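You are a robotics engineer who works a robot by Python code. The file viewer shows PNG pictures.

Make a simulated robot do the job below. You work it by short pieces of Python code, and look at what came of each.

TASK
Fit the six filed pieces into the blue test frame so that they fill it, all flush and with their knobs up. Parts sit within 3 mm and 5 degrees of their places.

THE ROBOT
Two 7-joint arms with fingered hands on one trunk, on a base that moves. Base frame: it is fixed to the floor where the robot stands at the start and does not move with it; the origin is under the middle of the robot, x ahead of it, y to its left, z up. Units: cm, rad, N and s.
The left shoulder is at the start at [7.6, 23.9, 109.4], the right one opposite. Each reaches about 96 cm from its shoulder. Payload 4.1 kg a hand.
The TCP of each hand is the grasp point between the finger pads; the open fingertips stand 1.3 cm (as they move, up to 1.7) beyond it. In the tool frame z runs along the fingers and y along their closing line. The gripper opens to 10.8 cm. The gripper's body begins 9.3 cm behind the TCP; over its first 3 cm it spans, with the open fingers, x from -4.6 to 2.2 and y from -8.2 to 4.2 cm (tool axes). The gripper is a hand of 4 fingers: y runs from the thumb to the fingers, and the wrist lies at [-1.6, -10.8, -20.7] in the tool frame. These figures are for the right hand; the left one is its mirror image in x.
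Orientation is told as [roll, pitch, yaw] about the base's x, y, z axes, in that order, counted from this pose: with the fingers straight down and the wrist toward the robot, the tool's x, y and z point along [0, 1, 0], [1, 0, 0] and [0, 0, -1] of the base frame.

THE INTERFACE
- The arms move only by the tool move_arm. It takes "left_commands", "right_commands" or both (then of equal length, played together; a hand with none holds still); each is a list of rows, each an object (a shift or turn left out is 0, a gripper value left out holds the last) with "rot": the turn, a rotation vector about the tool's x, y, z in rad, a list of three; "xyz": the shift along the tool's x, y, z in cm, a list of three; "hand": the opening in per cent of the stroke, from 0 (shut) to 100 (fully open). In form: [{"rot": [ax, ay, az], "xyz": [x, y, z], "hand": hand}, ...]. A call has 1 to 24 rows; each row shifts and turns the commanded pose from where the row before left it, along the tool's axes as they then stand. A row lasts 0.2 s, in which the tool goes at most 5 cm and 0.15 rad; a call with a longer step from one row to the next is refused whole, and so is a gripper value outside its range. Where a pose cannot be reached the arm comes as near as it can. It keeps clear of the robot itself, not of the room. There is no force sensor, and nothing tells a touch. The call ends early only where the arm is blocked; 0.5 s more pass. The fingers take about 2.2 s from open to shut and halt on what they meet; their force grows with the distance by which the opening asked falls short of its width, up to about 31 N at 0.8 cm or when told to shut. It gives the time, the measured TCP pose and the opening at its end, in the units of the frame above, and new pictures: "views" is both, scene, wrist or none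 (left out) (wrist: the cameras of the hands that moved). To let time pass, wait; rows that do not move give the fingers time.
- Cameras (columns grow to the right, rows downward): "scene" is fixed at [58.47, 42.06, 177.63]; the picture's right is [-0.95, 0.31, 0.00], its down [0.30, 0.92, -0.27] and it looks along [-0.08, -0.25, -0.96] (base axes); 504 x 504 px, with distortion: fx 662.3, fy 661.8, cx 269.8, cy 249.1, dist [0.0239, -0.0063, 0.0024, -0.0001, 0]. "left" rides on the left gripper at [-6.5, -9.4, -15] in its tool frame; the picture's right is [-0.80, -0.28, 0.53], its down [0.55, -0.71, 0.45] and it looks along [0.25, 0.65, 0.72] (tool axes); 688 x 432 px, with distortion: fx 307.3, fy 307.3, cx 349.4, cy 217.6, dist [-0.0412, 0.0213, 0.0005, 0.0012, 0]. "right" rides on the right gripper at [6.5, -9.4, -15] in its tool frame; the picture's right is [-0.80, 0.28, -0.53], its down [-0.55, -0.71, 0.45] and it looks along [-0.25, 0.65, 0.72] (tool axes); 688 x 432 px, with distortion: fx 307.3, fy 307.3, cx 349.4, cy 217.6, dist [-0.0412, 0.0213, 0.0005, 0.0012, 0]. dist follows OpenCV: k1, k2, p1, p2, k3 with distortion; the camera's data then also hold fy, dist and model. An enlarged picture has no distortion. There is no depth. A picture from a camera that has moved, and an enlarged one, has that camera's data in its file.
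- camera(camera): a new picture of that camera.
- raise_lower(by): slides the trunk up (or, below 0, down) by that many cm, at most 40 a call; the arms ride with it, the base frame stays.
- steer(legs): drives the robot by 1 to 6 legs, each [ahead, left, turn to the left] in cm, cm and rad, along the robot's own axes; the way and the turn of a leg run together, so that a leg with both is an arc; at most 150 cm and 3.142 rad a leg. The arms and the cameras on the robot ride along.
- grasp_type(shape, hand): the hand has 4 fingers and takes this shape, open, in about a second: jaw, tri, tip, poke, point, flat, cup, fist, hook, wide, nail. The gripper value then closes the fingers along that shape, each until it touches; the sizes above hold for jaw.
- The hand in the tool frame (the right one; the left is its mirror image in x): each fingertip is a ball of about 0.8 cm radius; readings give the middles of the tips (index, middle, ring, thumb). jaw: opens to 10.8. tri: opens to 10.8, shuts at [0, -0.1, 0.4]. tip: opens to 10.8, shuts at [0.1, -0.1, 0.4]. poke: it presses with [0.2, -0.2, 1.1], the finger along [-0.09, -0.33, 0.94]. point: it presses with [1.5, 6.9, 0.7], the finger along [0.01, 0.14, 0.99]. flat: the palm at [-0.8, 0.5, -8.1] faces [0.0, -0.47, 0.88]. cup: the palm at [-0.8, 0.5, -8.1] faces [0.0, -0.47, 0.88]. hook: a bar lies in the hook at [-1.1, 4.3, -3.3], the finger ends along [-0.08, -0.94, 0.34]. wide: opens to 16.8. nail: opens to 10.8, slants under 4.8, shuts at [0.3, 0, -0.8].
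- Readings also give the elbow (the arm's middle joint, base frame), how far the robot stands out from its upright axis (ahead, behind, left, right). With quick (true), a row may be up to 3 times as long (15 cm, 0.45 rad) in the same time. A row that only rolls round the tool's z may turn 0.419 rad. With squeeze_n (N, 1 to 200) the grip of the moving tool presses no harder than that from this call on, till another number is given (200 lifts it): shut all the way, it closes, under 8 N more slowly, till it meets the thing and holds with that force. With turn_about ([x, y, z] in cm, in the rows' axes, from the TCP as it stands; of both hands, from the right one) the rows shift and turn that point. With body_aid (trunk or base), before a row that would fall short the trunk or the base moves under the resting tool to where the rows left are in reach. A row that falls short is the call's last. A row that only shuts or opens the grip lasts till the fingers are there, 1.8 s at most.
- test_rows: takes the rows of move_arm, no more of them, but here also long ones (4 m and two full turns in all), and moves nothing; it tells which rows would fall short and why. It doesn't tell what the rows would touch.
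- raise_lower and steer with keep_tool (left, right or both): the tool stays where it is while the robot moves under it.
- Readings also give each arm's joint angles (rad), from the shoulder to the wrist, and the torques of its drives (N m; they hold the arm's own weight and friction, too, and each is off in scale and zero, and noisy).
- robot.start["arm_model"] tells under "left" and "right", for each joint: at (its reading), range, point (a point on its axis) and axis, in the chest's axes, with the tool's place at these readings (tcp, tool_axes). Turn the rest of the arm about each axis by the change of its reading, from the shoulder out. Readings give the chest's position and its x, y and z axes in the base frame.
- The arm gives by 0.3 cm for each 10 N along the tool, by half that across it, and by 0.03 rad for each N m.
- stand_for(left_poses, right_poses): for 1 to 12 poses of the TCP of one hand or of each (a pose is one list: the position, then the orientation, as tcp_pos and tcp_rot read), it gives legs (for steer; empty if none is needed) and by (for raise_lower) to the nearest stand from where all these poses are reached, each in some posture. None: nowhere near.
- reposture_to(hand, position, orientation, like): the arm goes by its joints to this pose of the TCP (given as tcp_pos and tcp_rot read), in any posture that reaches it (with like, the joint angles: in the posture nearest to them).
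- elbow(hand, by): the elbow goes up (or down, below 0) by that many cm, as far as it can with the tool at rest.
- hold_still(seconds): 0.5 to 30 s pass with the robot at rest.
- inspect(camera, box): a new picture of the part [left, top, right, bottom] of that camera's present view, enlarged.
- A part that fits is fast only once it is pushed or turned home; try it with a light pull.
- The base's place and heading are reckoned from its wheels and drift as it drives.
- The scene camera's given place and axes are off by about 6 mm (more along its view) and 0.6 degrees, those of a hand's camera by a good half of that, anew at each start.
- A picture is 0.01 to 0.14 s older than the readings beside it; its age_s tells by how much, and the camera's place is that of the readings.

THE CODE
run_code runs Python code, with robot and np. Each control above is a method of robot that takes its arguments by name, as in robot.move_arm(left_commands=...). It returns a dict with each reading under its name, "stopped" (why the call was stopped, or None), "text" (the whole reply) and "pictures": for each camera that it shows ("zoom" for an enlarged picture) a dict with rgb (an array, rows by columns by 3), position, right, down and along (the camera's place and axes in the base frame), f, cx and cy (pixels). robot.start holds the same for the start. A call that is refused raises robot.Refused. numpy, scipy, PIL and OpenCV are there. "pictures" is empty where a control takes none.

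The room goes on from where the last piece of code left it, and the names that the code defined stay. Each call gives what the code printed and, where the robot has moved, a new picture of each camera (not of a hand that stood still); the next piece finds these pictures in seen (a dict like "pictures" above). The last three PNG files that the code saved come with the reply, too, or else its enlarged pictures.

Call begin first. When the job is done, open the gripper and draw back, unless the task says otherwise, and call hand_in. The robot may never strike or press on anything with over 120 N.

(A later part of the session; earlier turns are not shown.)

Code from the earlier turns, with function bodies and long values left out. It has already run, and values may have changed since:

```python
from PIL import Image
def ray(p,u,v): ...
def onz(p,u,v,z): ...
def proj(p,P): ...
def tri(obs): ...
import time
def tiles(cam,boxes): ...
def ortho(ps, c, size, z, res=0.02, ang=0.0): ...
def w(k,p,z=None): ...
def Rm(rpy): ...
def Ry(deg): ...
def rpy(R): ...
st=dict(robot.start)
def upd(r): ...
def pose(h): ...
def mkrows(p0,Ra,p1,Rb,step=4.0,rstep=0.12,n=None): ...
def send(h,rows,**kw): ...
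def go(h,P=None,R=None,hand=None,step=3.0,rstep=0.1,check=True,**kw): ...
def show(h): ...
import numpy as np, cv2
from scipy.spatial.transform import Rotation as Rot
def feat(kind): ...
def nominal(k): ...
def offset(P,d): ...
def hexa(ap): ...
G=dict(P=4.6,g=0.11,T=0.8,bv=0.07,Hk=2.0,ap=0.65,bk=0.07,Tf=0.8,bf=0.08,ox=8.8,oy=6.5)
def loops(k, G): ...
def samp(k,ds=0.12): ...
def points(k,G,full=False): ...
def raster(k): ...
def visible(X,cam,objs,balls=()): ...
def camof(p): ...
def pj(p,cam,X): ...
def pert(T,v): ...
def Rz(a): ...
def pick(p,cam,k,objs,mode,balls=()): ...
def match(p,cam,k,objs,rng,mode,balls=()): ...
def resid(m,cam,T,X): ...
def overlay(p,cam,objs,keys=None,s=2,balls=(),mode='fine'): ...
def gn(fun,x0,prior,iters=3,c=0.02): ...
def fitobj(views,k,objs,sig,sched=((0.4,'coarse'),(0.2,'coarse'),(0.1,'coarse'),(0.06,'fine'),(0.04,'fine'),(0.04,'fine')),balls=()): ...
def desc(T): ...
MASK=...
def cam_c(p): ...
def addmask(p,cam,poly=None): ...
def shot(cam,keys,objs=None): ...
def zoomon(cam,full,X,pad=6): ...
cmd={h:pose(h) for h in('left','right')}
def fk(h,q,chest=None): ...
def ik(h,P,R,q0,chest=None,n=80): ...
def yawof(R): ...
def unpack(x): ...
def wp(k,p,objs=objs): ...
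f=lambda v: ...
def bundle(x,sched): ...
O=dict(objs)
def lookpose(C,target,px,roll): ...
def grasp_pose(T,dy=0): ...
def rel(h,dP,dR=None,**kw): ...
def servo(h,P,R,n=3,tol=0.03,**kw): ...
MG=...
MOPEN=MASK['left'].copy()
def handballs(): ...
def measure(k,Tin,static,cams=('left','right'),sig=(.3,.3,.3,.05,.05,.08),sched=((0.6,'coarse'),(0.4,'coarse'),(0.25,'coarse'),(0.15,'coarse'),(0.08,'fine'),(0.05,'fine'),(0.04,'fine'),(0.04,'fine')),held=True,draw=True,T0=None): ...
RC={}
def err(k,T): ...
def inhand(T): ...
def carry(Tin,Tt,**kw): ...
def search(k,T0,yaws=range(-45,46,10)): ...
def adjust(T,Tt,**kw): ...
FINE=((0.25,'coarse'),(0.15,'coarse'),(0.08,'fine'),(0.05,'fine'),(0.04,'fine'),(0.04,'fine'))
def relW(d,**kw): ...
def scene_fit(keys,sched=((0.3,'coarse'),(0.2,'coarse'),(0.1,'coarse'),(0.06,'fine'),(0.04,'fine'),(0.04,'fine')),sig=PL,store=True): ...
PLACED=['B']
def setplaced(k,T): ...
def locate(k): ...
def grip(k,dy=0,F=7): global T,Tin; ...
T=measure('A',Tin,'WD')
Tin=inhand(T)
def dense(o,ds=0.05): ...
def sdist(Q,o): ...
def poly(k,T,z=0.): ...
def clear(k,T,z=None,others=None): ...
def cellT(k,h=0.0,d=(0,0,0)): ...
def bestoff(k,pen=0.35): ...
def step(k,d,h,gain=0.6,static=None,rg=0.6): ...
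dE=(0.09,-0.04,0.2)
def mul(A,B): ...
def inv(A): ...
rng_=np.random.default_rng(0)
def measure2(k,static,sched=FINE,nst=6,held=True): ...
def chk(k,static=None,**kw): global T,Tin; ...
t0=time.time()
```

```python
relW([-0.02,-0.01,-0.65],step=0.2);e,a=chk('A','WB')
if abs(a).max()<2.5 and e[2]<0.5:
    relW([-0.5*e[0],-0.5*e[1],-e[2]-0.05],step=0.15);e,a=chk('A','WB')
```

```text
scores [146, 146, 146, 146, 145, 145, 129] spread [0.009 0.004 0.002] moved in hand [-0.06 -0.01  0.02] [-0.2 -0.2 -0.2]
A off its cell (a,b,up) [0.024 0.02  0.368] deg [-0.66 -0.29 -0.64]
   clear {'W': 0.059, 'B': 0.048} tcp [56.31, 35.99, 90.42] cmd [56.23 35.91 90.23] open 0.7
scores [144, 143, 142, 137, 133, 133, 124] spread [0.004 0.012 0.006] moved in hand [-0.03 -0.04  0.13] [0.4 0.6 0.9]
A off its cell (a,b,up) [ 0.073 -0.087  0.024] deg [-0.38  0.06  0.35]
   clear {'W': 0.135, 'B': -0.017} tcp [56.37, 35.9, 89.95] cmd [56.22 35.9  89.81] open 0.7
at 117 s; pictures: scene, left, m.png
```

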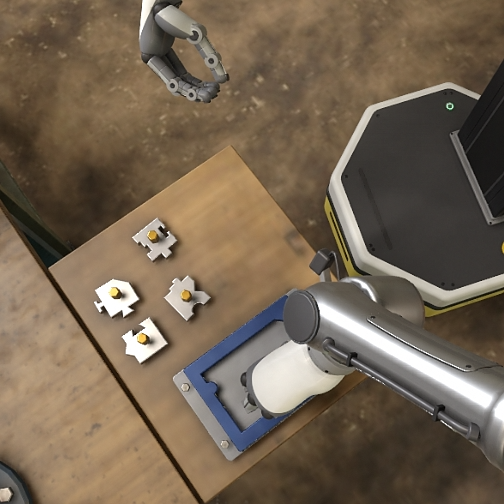

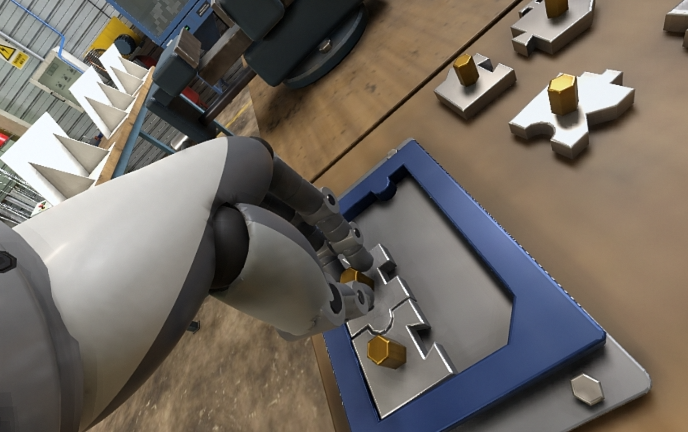

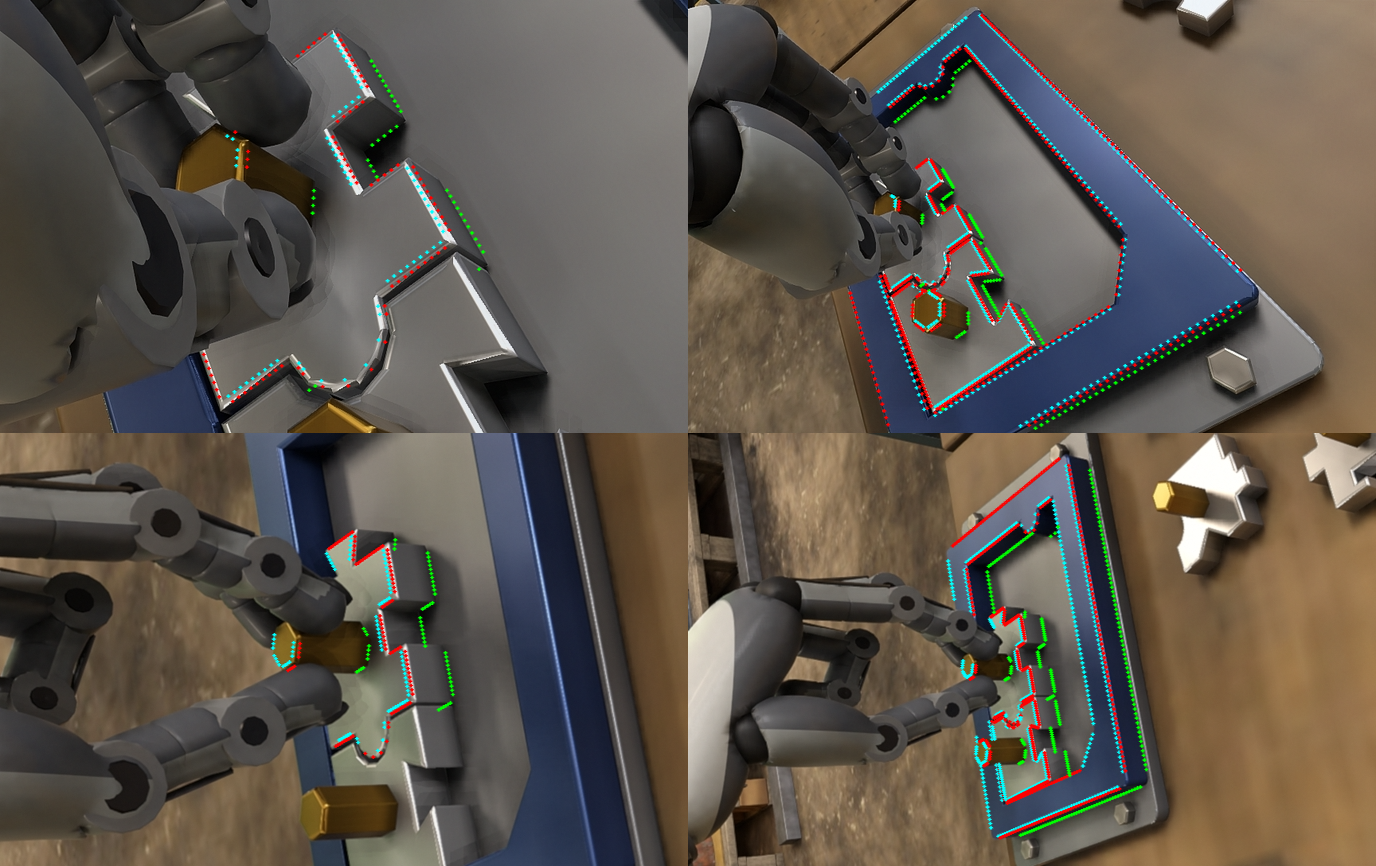

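```python
for i in range(3):
    if np.hypot(e[0],e[1])<0.04: break
    relW([-0.7*e[0],-0.7*e[1],0]);e,a=chk('A','WB',nst=4)
```

```text
scores [145, 145, 142, 142, 123] spread [0.002 0.01  0.006] moved in hand [ 0.02 -0.01 -0.01] [-0.2 -0.1 -0.4]
A off its cell (a,b,up) [ 0.043 -0.013  0.011] deg [-0.54 -0.02  0.02]
   clear {'W': 0.097, 'B': 0.056} tcp [56.28, 35.92, 89.97] cmd [56.15 35.94 89.81] open 0.7
scores [145, 144, 141, 122, 120] spread [0.002 0.01  0.007] moved in hand [ 0.    0.   -0.01] [-0.  -0.1 -0. ]
A off its cell (a,b,up) [ 0.04  -0.008  0.01 ] deg [-0.59 -0.05  0.03]
   clear {'W': 0.096, 'B': 0.058} tcp [56.28, 35.93, 89.97] cmd [56.12 35.94 89.81] open 0.7
scores [148, 148, 132, 132, 128] spread [0.001 0.    0.   ] moved in hand [ 0.05  0.01 -0.02] [ 0.1  0.  -0.1]
A off its cell (a,b,up) [0.008 0.026 0.006] deg [-0.5   0.07  0.09]
   clear {'W': 0.089, 'B': 0.053} tcp [56.17, 35.82, 89.93] cmd [56.1  35.93 89.81] open 0.71
at 120 s; pictures: scene, m.png
```

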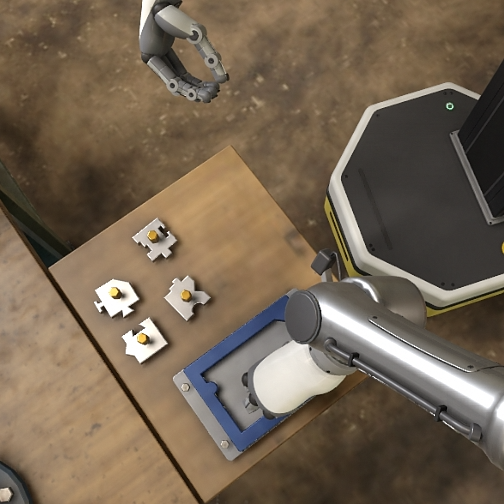

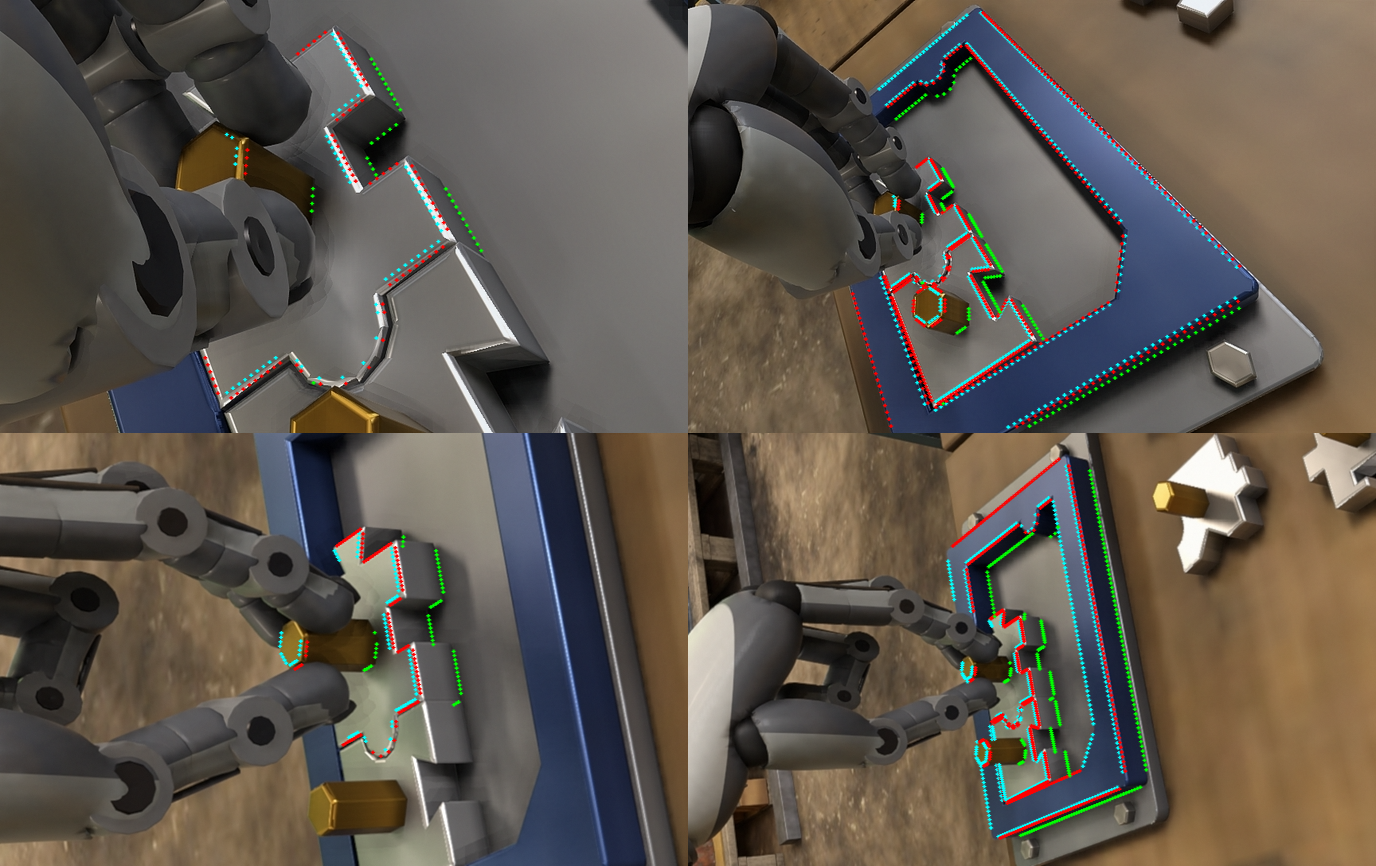

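```python
def release(k):
    for hnd in (5,9,13,19): send('left',[{'hand':hnd}])
    setplaced(k,T);rel('left',[0,0,2.5],step=0.8);rel('left',[0,0,3],step=2)
release('A')
go('left',(57,20,96),Ry(30),hand=24);scene_fit(PLACED)
P,R=grasp_pose(O['F']);go('left',(64,23,96),Ry(80));go('left',P+[0,0,5],R);show('left');print(st['left_joint angles'])
```

```text
B [52.218 34.564 88.253] rpy [-0.   -0.   19.88] (344, 0.0091)
B off its cell (a,b,up) [ 0.002 -0.02  -0.   ] deg [-0.   -0.    1.22]
A [56.533 36.111 88.253] rpy [-0.   -0.   18.68] (350, 0.0095)
A off its cell (a,b,up) [-0.001  0.065 -0.   ] deg [-0.   -0.    0.02]
left t 131.1 [71.72, 24.56, 94.13] [ -0.17   0.   108.52] open 2.41 cmd [71.44 24.72 94.08] [  0.     0.   108.68]
[1.553, 0.557, -1.833, 0.813, -1.571, 1.693, -0.728]
at 131 s; pictures: scene, left, s.png
```

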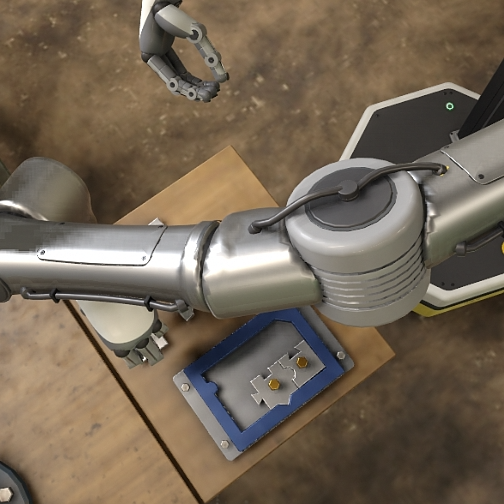

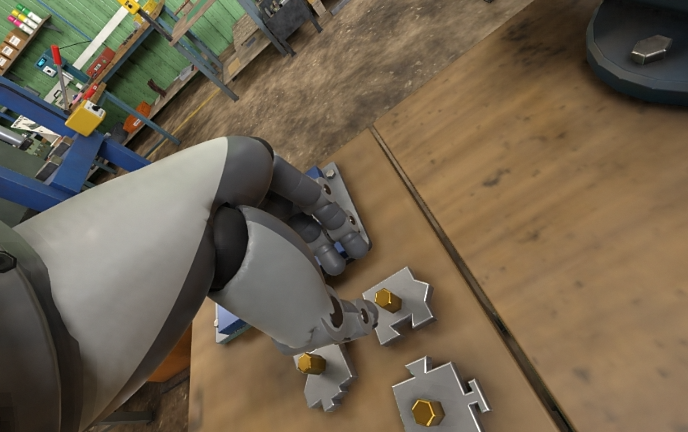

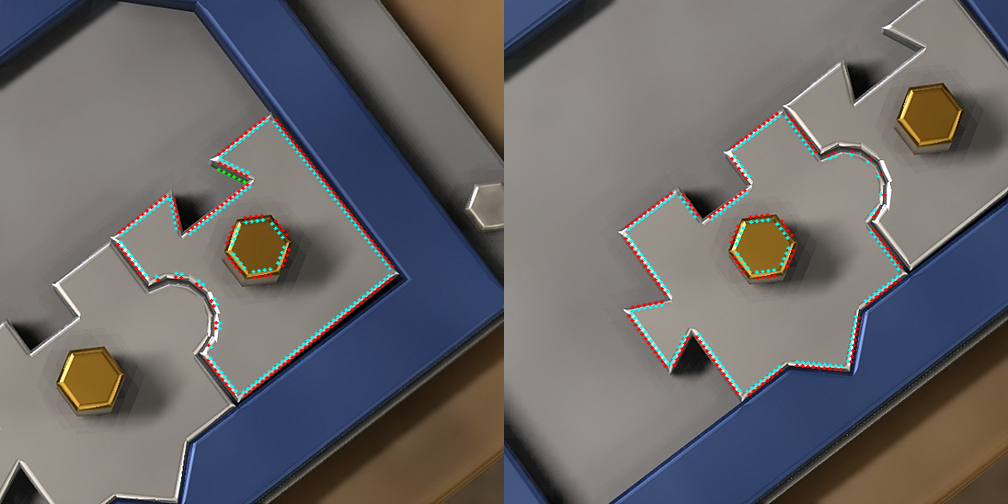

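```python
def grip(k,dy=0,F=7,static='W'):
    global Tin,T
    Tk=locate(k);P,R=grasp_pose(Tk,dy)
    go('left',P+[0,0,1.5],R,step=1.5);p,_=pose('left')
    rel('left',np.r_[0.6*(P-p)[:2],P[2]-p[2]],step=0.6);print('tcp err',(pose('left')[0]-P).round(2))
    send('left',[{'hand':15}]);send('left',[{'hand':0}],squeeze_n=F);r=upd(robot.hold_still(seconds=1.0));print(r['left_fingertips'],r['left_opening'])
    Tin=inhand(Tk);Tin=(Tin[0],np.r_[0.1,0.2,Tin[1][2]])
    rel('left',[0,0,0.8],step=0.4);r=upd(robot.hold_still(seconds=1.0));print(r['left_fingertips'],r['left_opening'])
    T=measure(k,Tin,static);Tin=inhand(T);print(desc(T),Tin[1].round(2))
grip('F',F=8,static='WDE')
```

```text
located [71.157 24.772 87.499] rpy [  0.    -0.   108.24] shift [-0.16 -0.17  0.02] (319, 0.0128)
tcp err [-0.04 -0.04 -0.03]
[[-0.93, 1.25, 0.4], [0.92, 0.95, 0.41], [2.73, -0.47, -6.92], [0.01, -1.21, 0.41]] 0.64
[[-1.04, 1.18, 0.51], [0.98, 0.93, 0.36], [2.69, -0.42, -7.11], [-0.08, -1.12, 0.29]] 0.5
fit 2397 0.0174 sd [0.012 0.01  0.012 0.004 0.004 0.004] cam corr [ 0.045 -0.059  0.029  0.003 -0.001 -0.001 -0.039 -0.027 -0.126 -0.     0.002 -0.002]
[71.358 24.756 88.173] rpy [  2.7    4.25 110.32] [-0.26  0.17  1.71]
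at 139 s; pictures: scene, left, m.png
```

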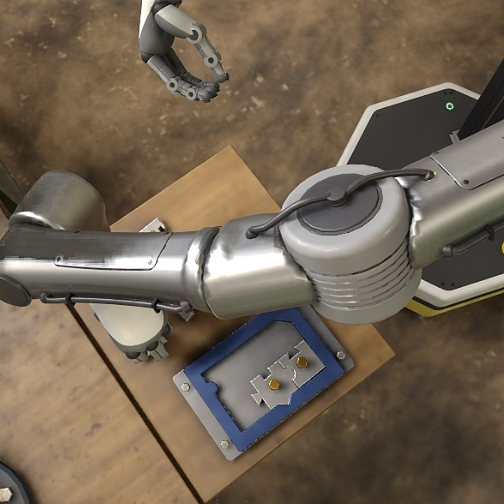

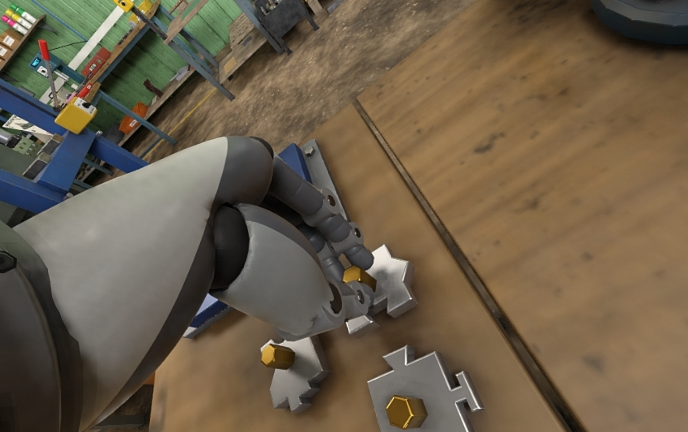

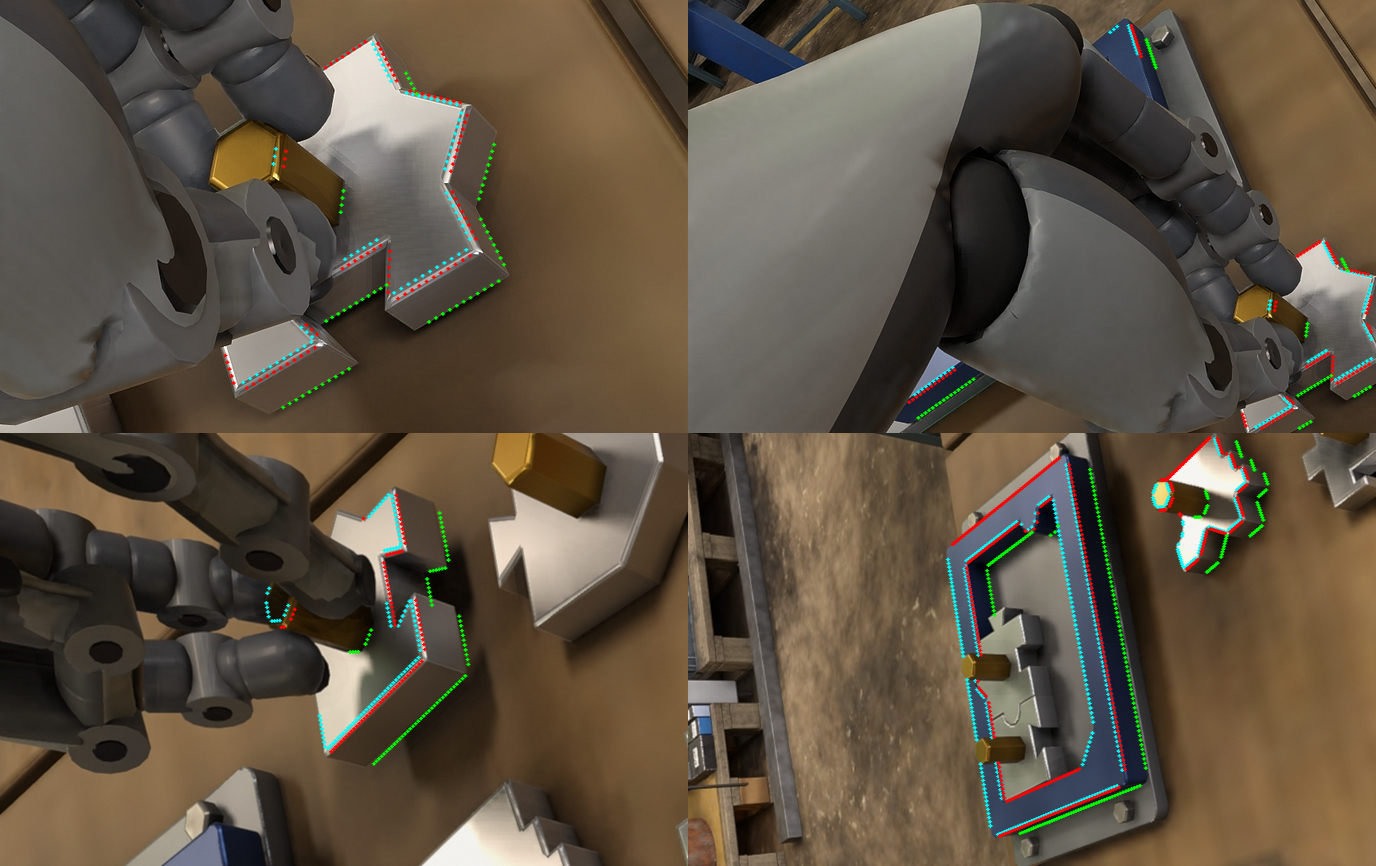

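```python
def over(k,d,static,via=None):
    global T,Tin
    rel('left',[0,0,4.5],step=1)
    if via is not None: go('left',*via,step=2,rstep=0.08)
    carry(Tin,cellT(k,4.5,d),step=2,rstep=0.07);upd(robot.hold_still(seconds=0.5));print(st['left_fingertips'],st['left_opening'],st['left_joint angles'])
    T=measure(k,Tin,static);Tin=inhand(T);err(k,T);RC['Tc']=mul(inv(RC['left']),T)
dF=bestoff('F')
over('F',dF,'WAB',via=((65,31,94.5),Ry(60)))
e,a=chk('F','WAB',nst=10)
```

```text
best [-0.025  0.025  0.002] {'W': 0.0819321903862964, 'A': 0.08166652007241088}
[[-1.14, 1.13, 0.54], [0.84, 0.81, 0.35], [2.69, -0.42, -7.11], [-0.12, -0.97, 0.35]] 0.43 [1.677, 1.354, -2.075, 1.922, -2.391, 0.744, -1.419]
fit 2631 0.0163 sd [0.012 0.018 0.015 0.006 0.004 0.005] cam corr [ 0.089 -0.073  0.074  0.     0.002 -0.001 -0.027 -0.036  0.072 -0.001 -0.     0.001]
F off its cell (a,b,up) [ 0.211 -0.011  4.573] deg [ -1.62  -0.07 -10.81]
scores [155, 153, 153, 152, 149, 147, 146, 146, 138, 115, 112] spread [0.002 0.007 0.011] moved in hand [-0.03  0.03 -0.04] [0.2 0.6 0.2]
F off its cell (a,b,up) [0.177 0.086 4.534] deg [ -1.24   0.5  -10.48]
   clear {'W': -0.427, 'A': -0.307} tcp [60.78, 37.68, 94.5] cmd [60.48 37.77 94.43] open 0.55
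at 148 s; pictures: scene, left, m.png
```

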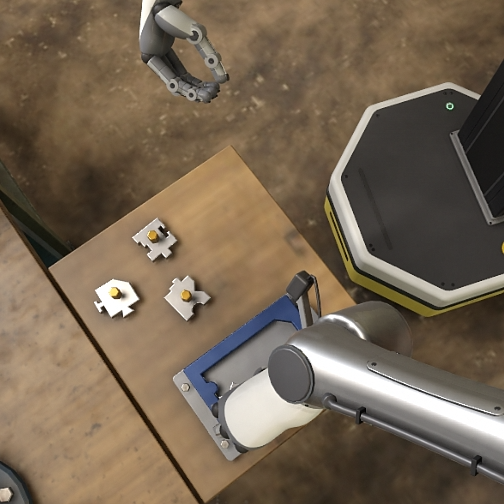

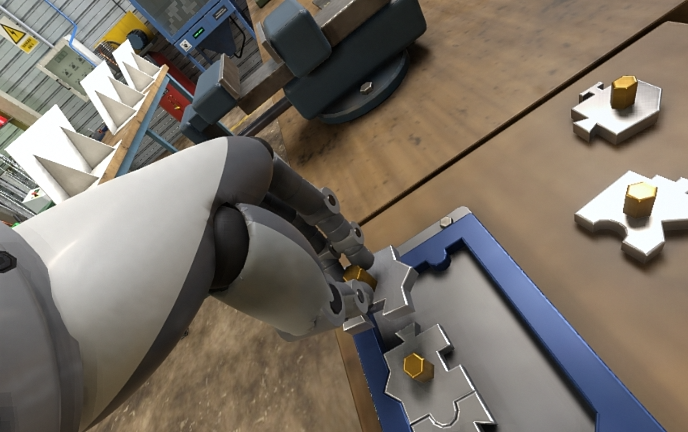

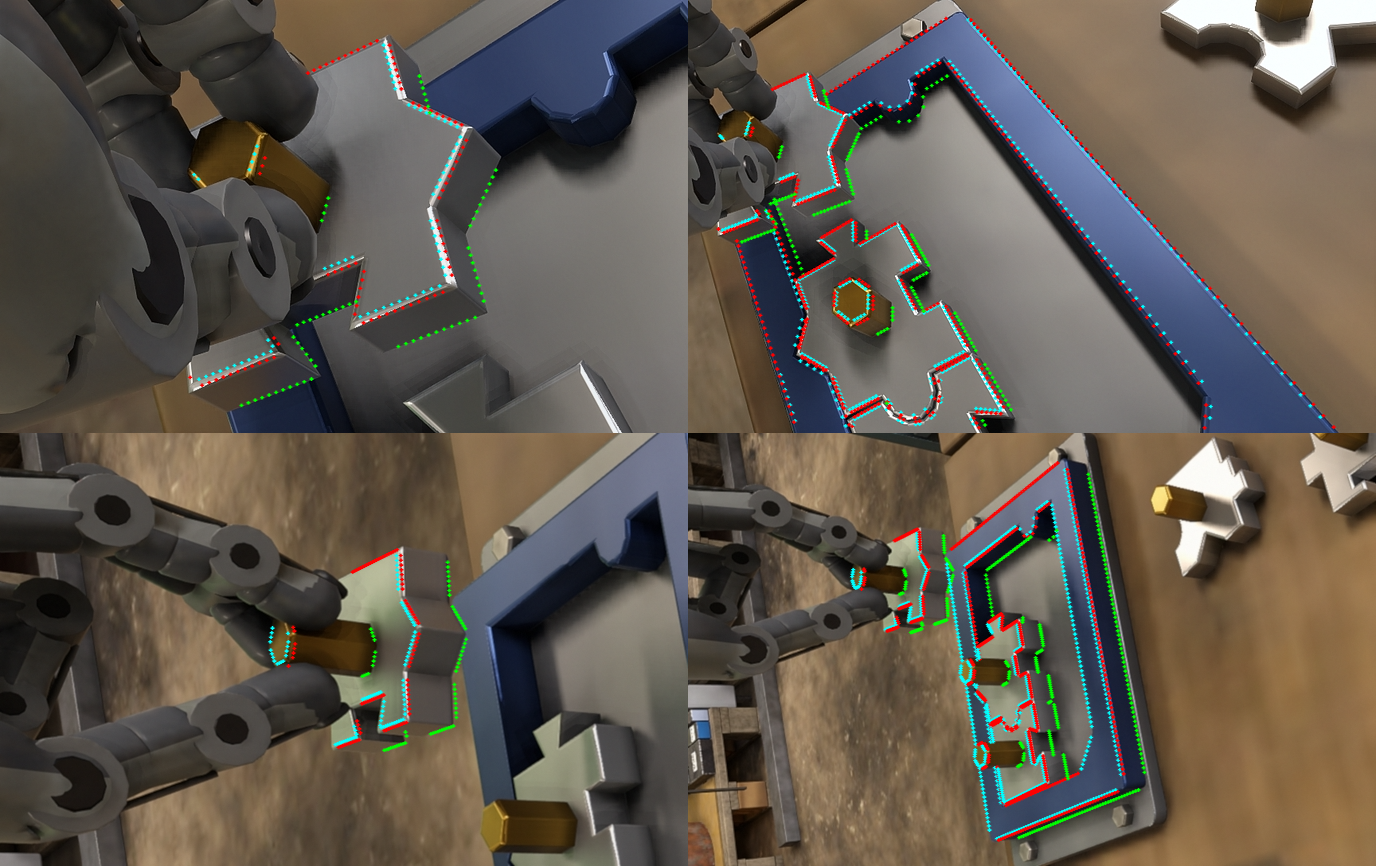

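```python
def step(k,d,h,gain=0.6,static=None,rg=0.6,**kw):
    Tt=cellT(k,h,d);dp=Tt[1]-T[1];dp[:2]*=gain
    rv=Rot.from_matrix(Tt[0]@T[0].T).as_rotvec()*rg
    adjust(T,(Rot.from_rotvec(rv).as_matrix()@T[0],T[1]+dp),step=0.3,rstep=0.04)
    return chk(k,static,**kw)
step('F',dF,2.4,1,'WAB',1,sched=((0.4,'coarse'),)+FINE)
for h in (1.9,1.65,1.45): e,a=step('F',dF,h,static='WAB')
```

```text
scores [146, 146, 145, 143, 142, 131, 126] spread [0.008 0.03  0.01 ] moved in hand [ 0.   -0.01  0.  ] [-0.8  0.4  1. ]
F off its cell (a,b,up) [-0.029 -0.036  2.458] deg [-1.02  0.65  0.8 ]
   clear {'W': 0.119, 'A': -0.009} tcp [60.37, 37.54, 92.4] cmd [60.3  37.51 92.29] open 0.41
scores [150, 149, 147, 144, 139, 136, 131] spread [0.006 0.008 0.004] moved in hand [-0.03 -0.08  0.05] [-1.7  0.2 -2.3]
F off its cell (a,b,up) [-0.022  0.067  1.785] deg [-1.97  0.11 -1.8 ]
   clear {'W': 0.014, 'A': 0.014} tcp [60.4, 37.5, 91.83] cmd [60.29 37.53 91.73] open 0.43
scores [147, 147, 147, 147, 142, 140, 139] spread [0.001 0.008 0.013] moved in hand [ 0.02  0.04 -0.01] [ 0.9 -1.  -0.4]
F off its cell (a,b,up) [-0.1   -0.048  1.795] deg [-0.03 -0.63 -1.41]
   clear {'W': 0.102, 'A': -0.031} tcp [60.42, 37.47, 91.74] cmd [60.3  37.46 91.6 ] open 0.47
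scores [147, 146, 142, 138, 138, 131, 128] spread [0.012 0.007 0.02 ] moved in hand [-0.    0.01  0.01] [ 0.7  0.4 -0.3]
F off its cell (a,b,up) [0.052 0.043 1.362] deg [ 0.75 -0.26 -0.67]
   clear {'W': 0.022, 'A': 0.066} tcp [60.44, 37.44, 91.43] cmd [60.34 37.51 91.26] open 0.54
at 154 s; pictures: scene, left, m.png
```

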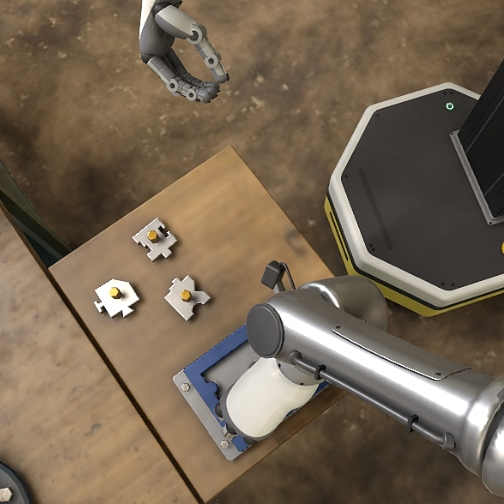

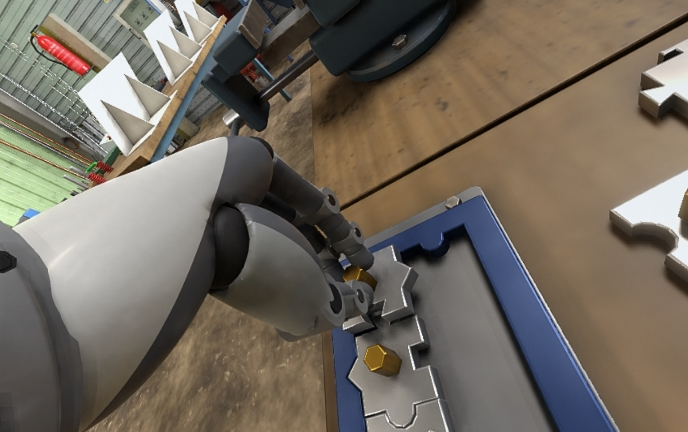

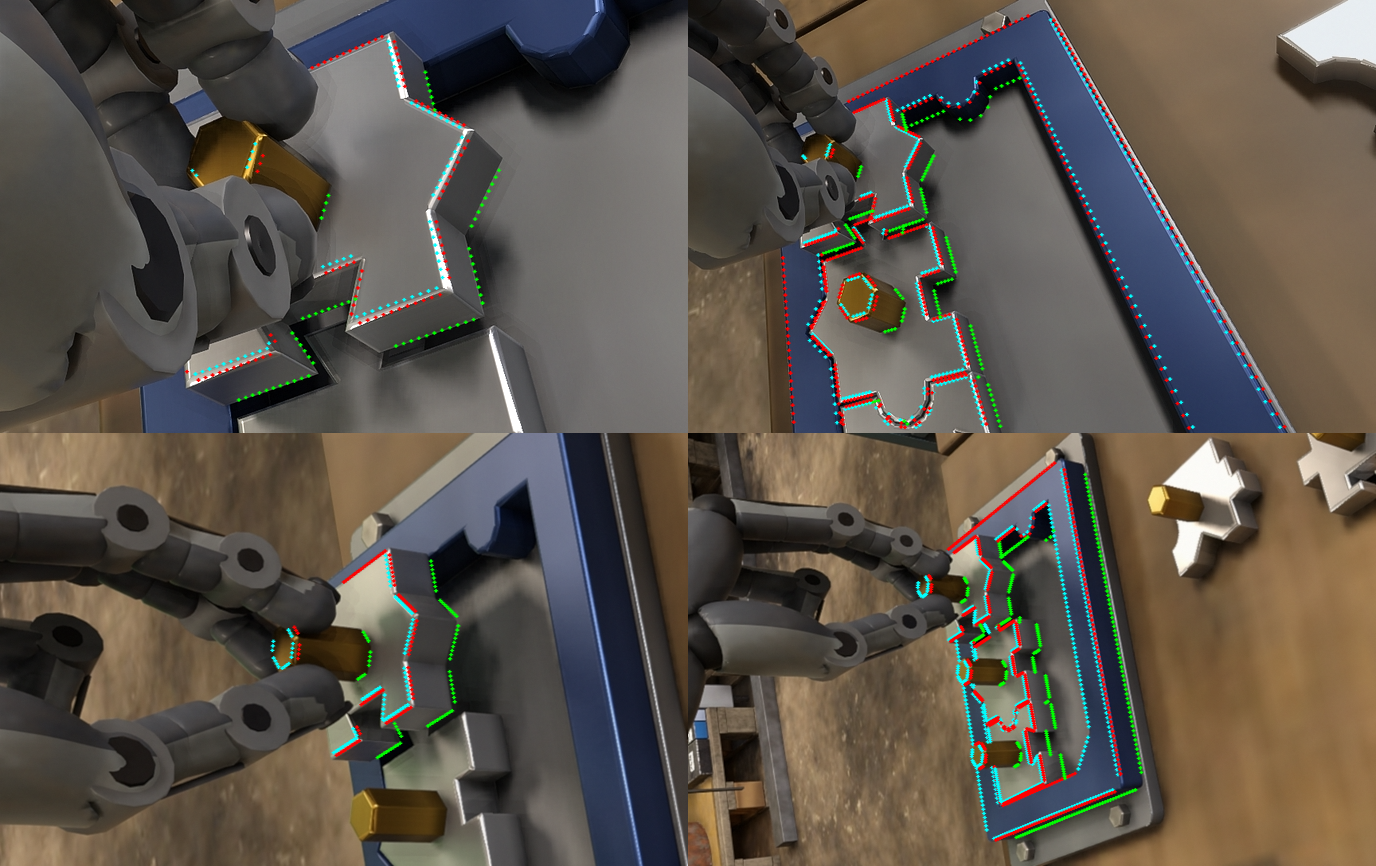

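```python
relW([-0.02,-0.01,-0.4],step=0.15);e,a=chk('F','WAB',nst=10)
```

```text
scores [147, 142, 140, 140, 140, 140, 138, 137, 136, 132, 131] spread [0.006 0.003 0.002] moved in hand [-0.04  0.01  0.04] [-0.  -0.5 -0.6]
F off its cell (a,b,up) [0.006 0.045 1.026] deg [ 0.6  -0.77 -1.5 ]
   clear {'W': -0.008, 'A': 0.057} tcp [60.42, 37.46, 91.0] cmd [60.33 37.5  90.86] open 0.53
at 156 s; pictures: scene, left, m.png
```

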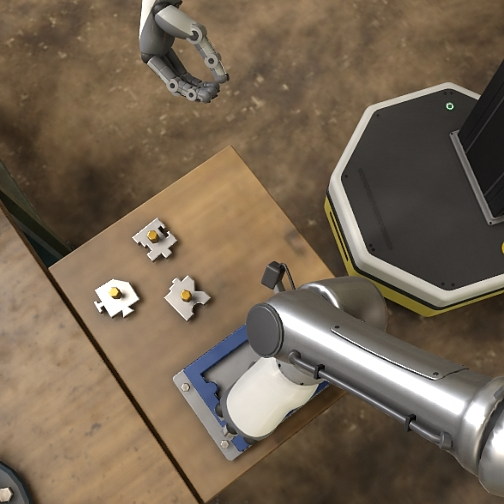

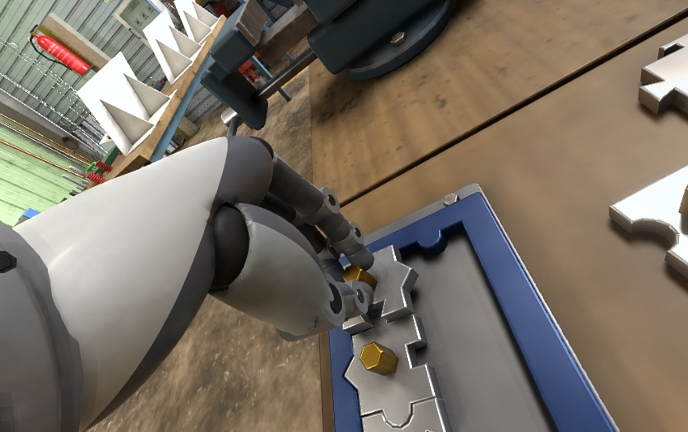

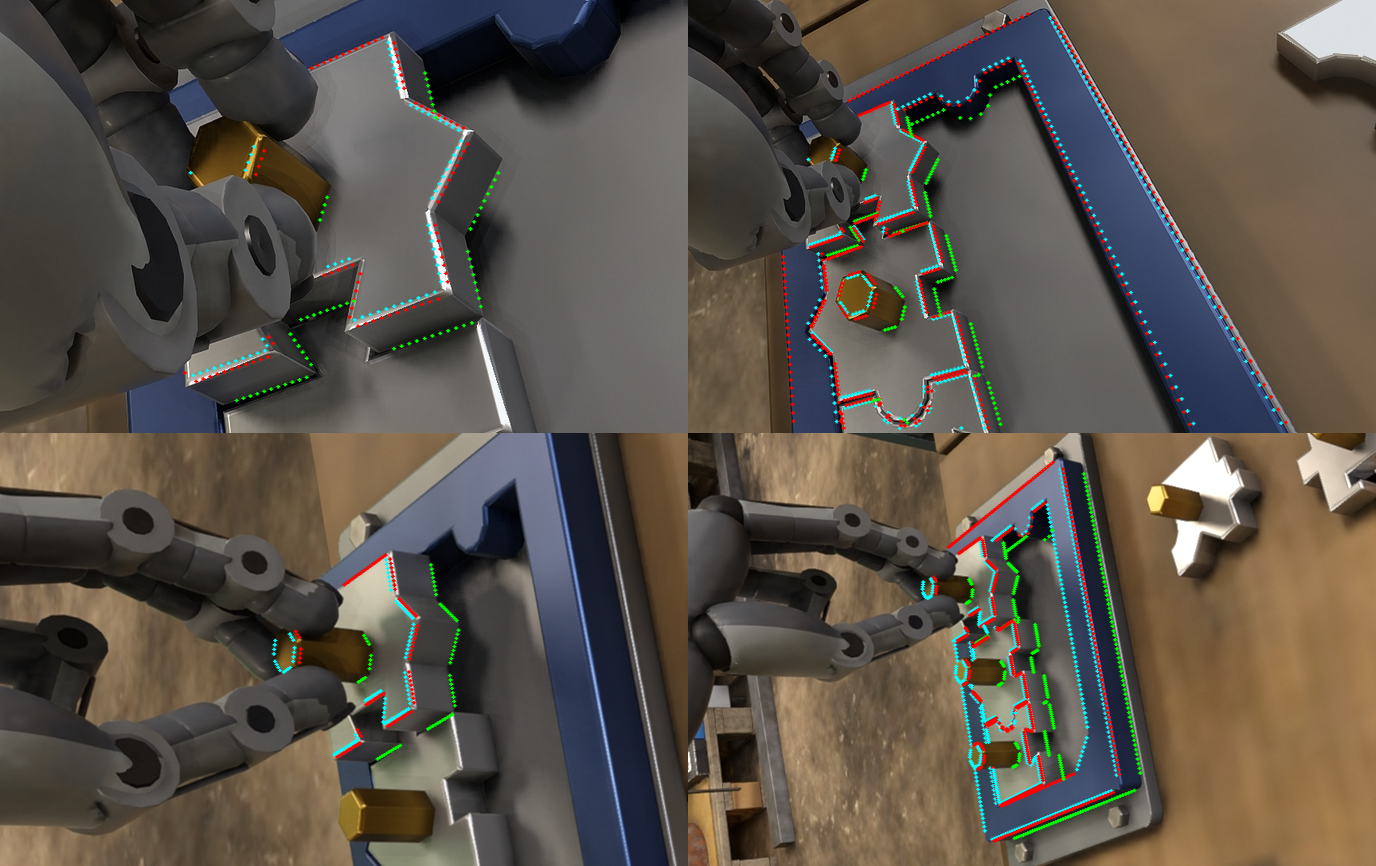

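```python
e,a=step('F',dF,0.4,0.5,'WAB',0.5)
if abs(a).max()<2.5 and e[2]<0.55:
    relW([-0.4*(e[0]-dF[0]),-0.4*(e[1]-dF[1]),-e[2]-0.05],step=0.15);e,a=chk('F','WAB')
```

```text
scores [132, 130, 129, 128, 128, 128, 125] spread [0.005 0.006 0.003] moved in hand [-0.    0.   -0.01] [-0.3 -0.1 -0.7]
F off its cell (a,b,up) [-0.022  0.023  0.355] deg [ 0.35 -0.68 -0.91]
   clear {'W': 0.041, 'A': 0.066} tcp [60.45, 37.49, 90.25] cmd [60.32 37.49 90.24] open 0.45
scores [126, 120, 120, 119, 119, 118, 114] spread [0. 0. 0.] moved in hand [ 0.07  0.01 -0.05] [ 0.4 -1.7 -0.3]
F off its cell (a,b,up) [-0.001  0.115 -0.   ] deg [ 0.59 -2.41 -1.09]
   clear {'W': -0.062, 'A': -0.006} tcp [60.45, 37.47, 89.94] cmd [60.32 37.49 89.83] open 0.44
at 159 s; pictures: scene, left, m.png
```

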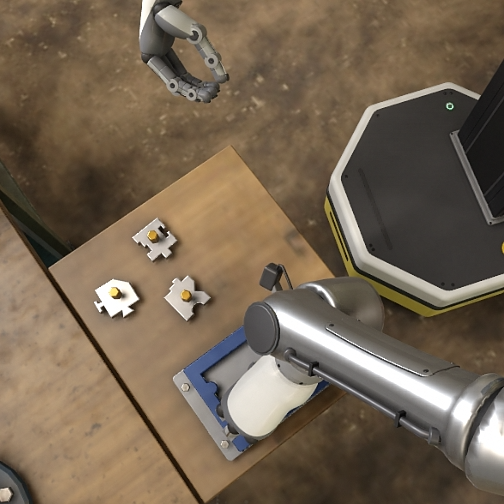

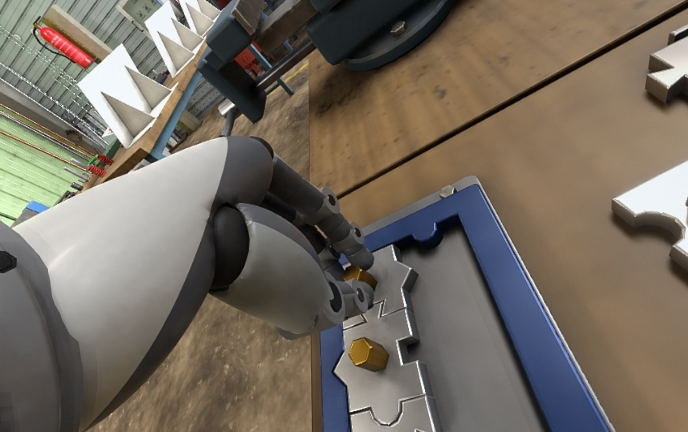

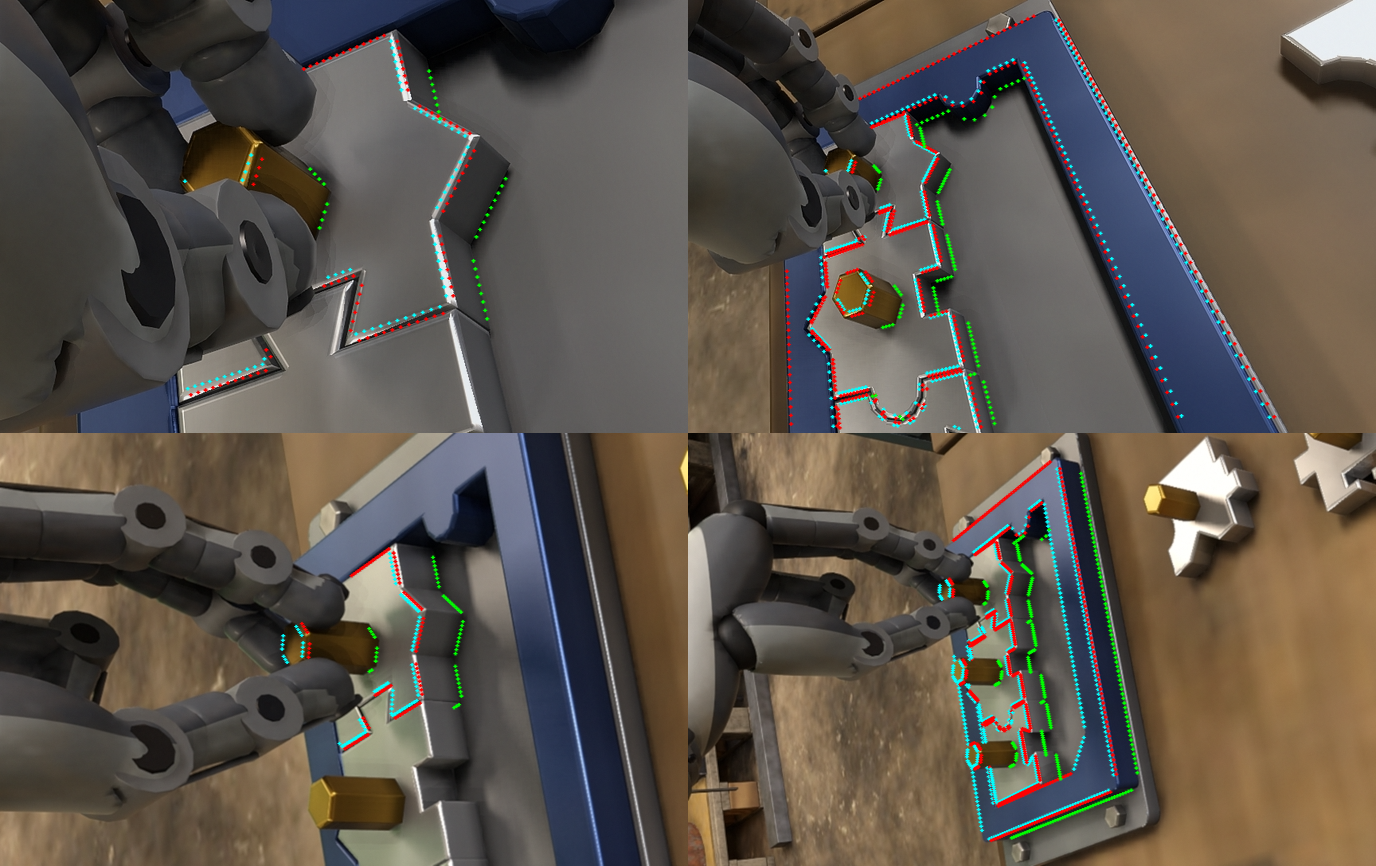

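```python
T=cellT('F',0,(0,0.04,-0.7));release('F')
go('left',(60,18,96),Ry(20),hand=24);scene_fit(PLACED)
P,R=grasp_pose(O['E']);go('left',P+[0,0,5],R);show('left');print(st['left_joint angles'])
```

```text
B [52.217 34.566 88.253] rpy [-0.  -0.  19.9] (344, 0.0087)
B off its cell (a,b,up) [ 0.002 -0.018 -0.   ] deg [-0.   -0.    1.24]
A [56.536 36.109 88.253] rpy [-0.   -0.   18.65] (350, 0.0096)
A off its cell (a,b,up) [ 0.     0.062 -0.   ] deg [-0.   -0.   -0.01]
F [60.885 37.519 88.253] rpy [-0.   -0.   18.18] (354, 0.0089)
F off its cell (a,b,up) [-0.015  0.006 -0.   ] deg [-0.    0.   -0.48]
left t 167.8 [73.2, 17.44, 94.18] [ 0.06  0.06 15.07] open 2.58 cmd [73.1  17.61 94.08] [ 0.    0.   15.22]
[1.651, 0.794, -1.885, 1.419, -1.998, 0.897, -1.628]
at 168 s; pictures: scene, left, s.png
```

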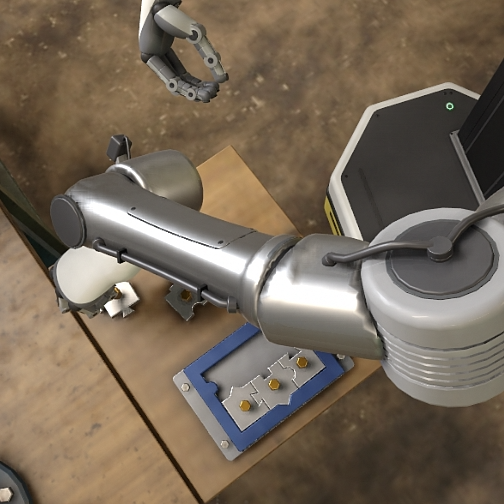

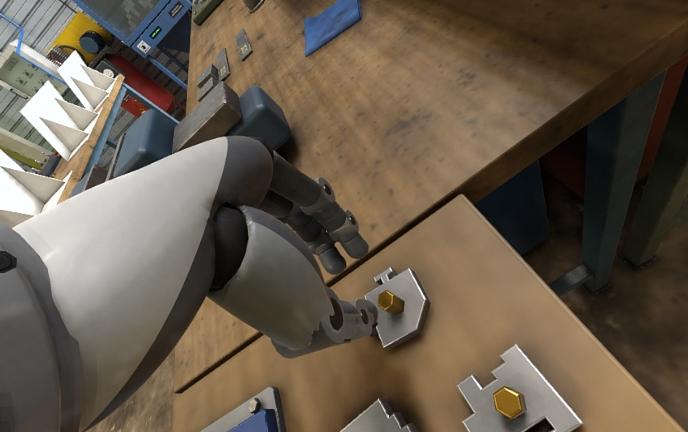

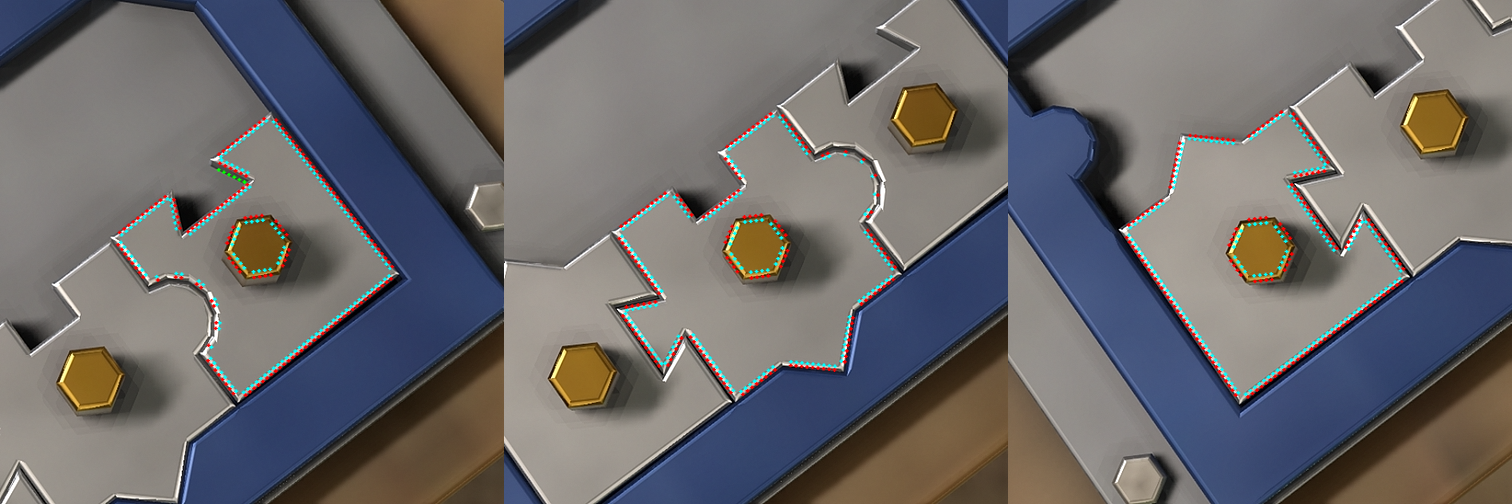

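```python
GR=np.array([0.08,0.2,1.6])
def locate2(k,Tk):
    MASK['left']=MOPEN;objs={**O,k:Tk};s=shot('left',k,objs);z=s['zs'][0][1]
    Tk,q=fitobj([(z,cam_c(z))],k,objs,[.3,.3,.05,1e-4,1e-4,.03],sched=((0.3,'coarse'),(0.2,'coarse'),(0.1,'coarse'),(0.06,'fine'),(0.04,'fine')))
    print('located',desc(Tk),'in hand',inhand(Tk)[1].round(2),q[:2]);return Tk
def grip(k,dy=0,F=7,static='W'):
    global Tin,T
    Tk=locate(k);P,R=grasp_pose(Tk,dy)
    go('left',P+[0,0,1.0],R,step=1.5);upd(robot.hold_still(seconds=0.5));Tk=locate2(k,Tk);P,R=grasp_pose(Tk,dy);p,_=pose('left')
    rel('left',np.r_[0.8*(P-p)[:2],P[2]-p[2]],step=0.5)
    for i in range(3):
        upd(robot.hold_still(seconds=0.5));Tk=locate2(k,Tk);P,R=grasp_pose(Tk,dy);p,_=pose('left')
        if np.linalg.norm((P-p)[:2])<0.08 or i==2: break
        rel('left',np.r_[0.55*(P-p)[:2],0],step=0.5)
    send('left',[{'hand':15}]);send('left',[{'hand':0}],squeeze_n=F);r=upd(robot.hold_still(seconds=1.0));print(r['left_fingertips'],r['left_opening'])
    Tin=inhand(Tk)
    rel('left',[0,0,0.8],step=0.4);r=upd(robot.hold_still(seconds=1.0));print(r['left_fingertips'],r['left_opening'])
    T=measure(k,Tin,static);Tin=inhand(T);print(desc(T),Tin[1].round(2))
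grip('E',F=7,static='WCD')
```

```text
located [73.218 17.712 87.476] rpy [-0.   -0.   16.01] shift [-0.11 -0.   -0.  ] (307, 0.0114)
located [73.404 17.734 87.48 ] rpy [-0.   -0.   15.89] in hand [0.34 0.44 2.77] (170, 0.0102)
located [73.401 17.796 87.484] rpy [-0.   -0.   15.88] in hand [0.05 0.14 1.44] (153, 0.0109)
[[-0.96, 1.1, 0.43], [0.97, 1.1, 0.4], [2.75, -0.37, -7.08], [0.01, -1.22, 0.32]] 0.57
[[-0.96, 1.1, 0.43], [0.97, 1.1, 0.4], [2.75, -0.37, -7.08], [0.01, -1.22, 0.32]] 0.57
fit 2094 0.0174 sd [0.02  0.017 0.026 0.008 0.006 0.008] cam corr [ 0.105 -0.079 -0.013  0.002 -0.001  0.     0.049  0.001 -0.056  0.001  0.    -0.003]
[73.505 17.785 88.29 ] rpy [-1.56  1.67 17.92] [0.   0.3  1.47]
at 176 s; pictures: scene, left, m.png
```

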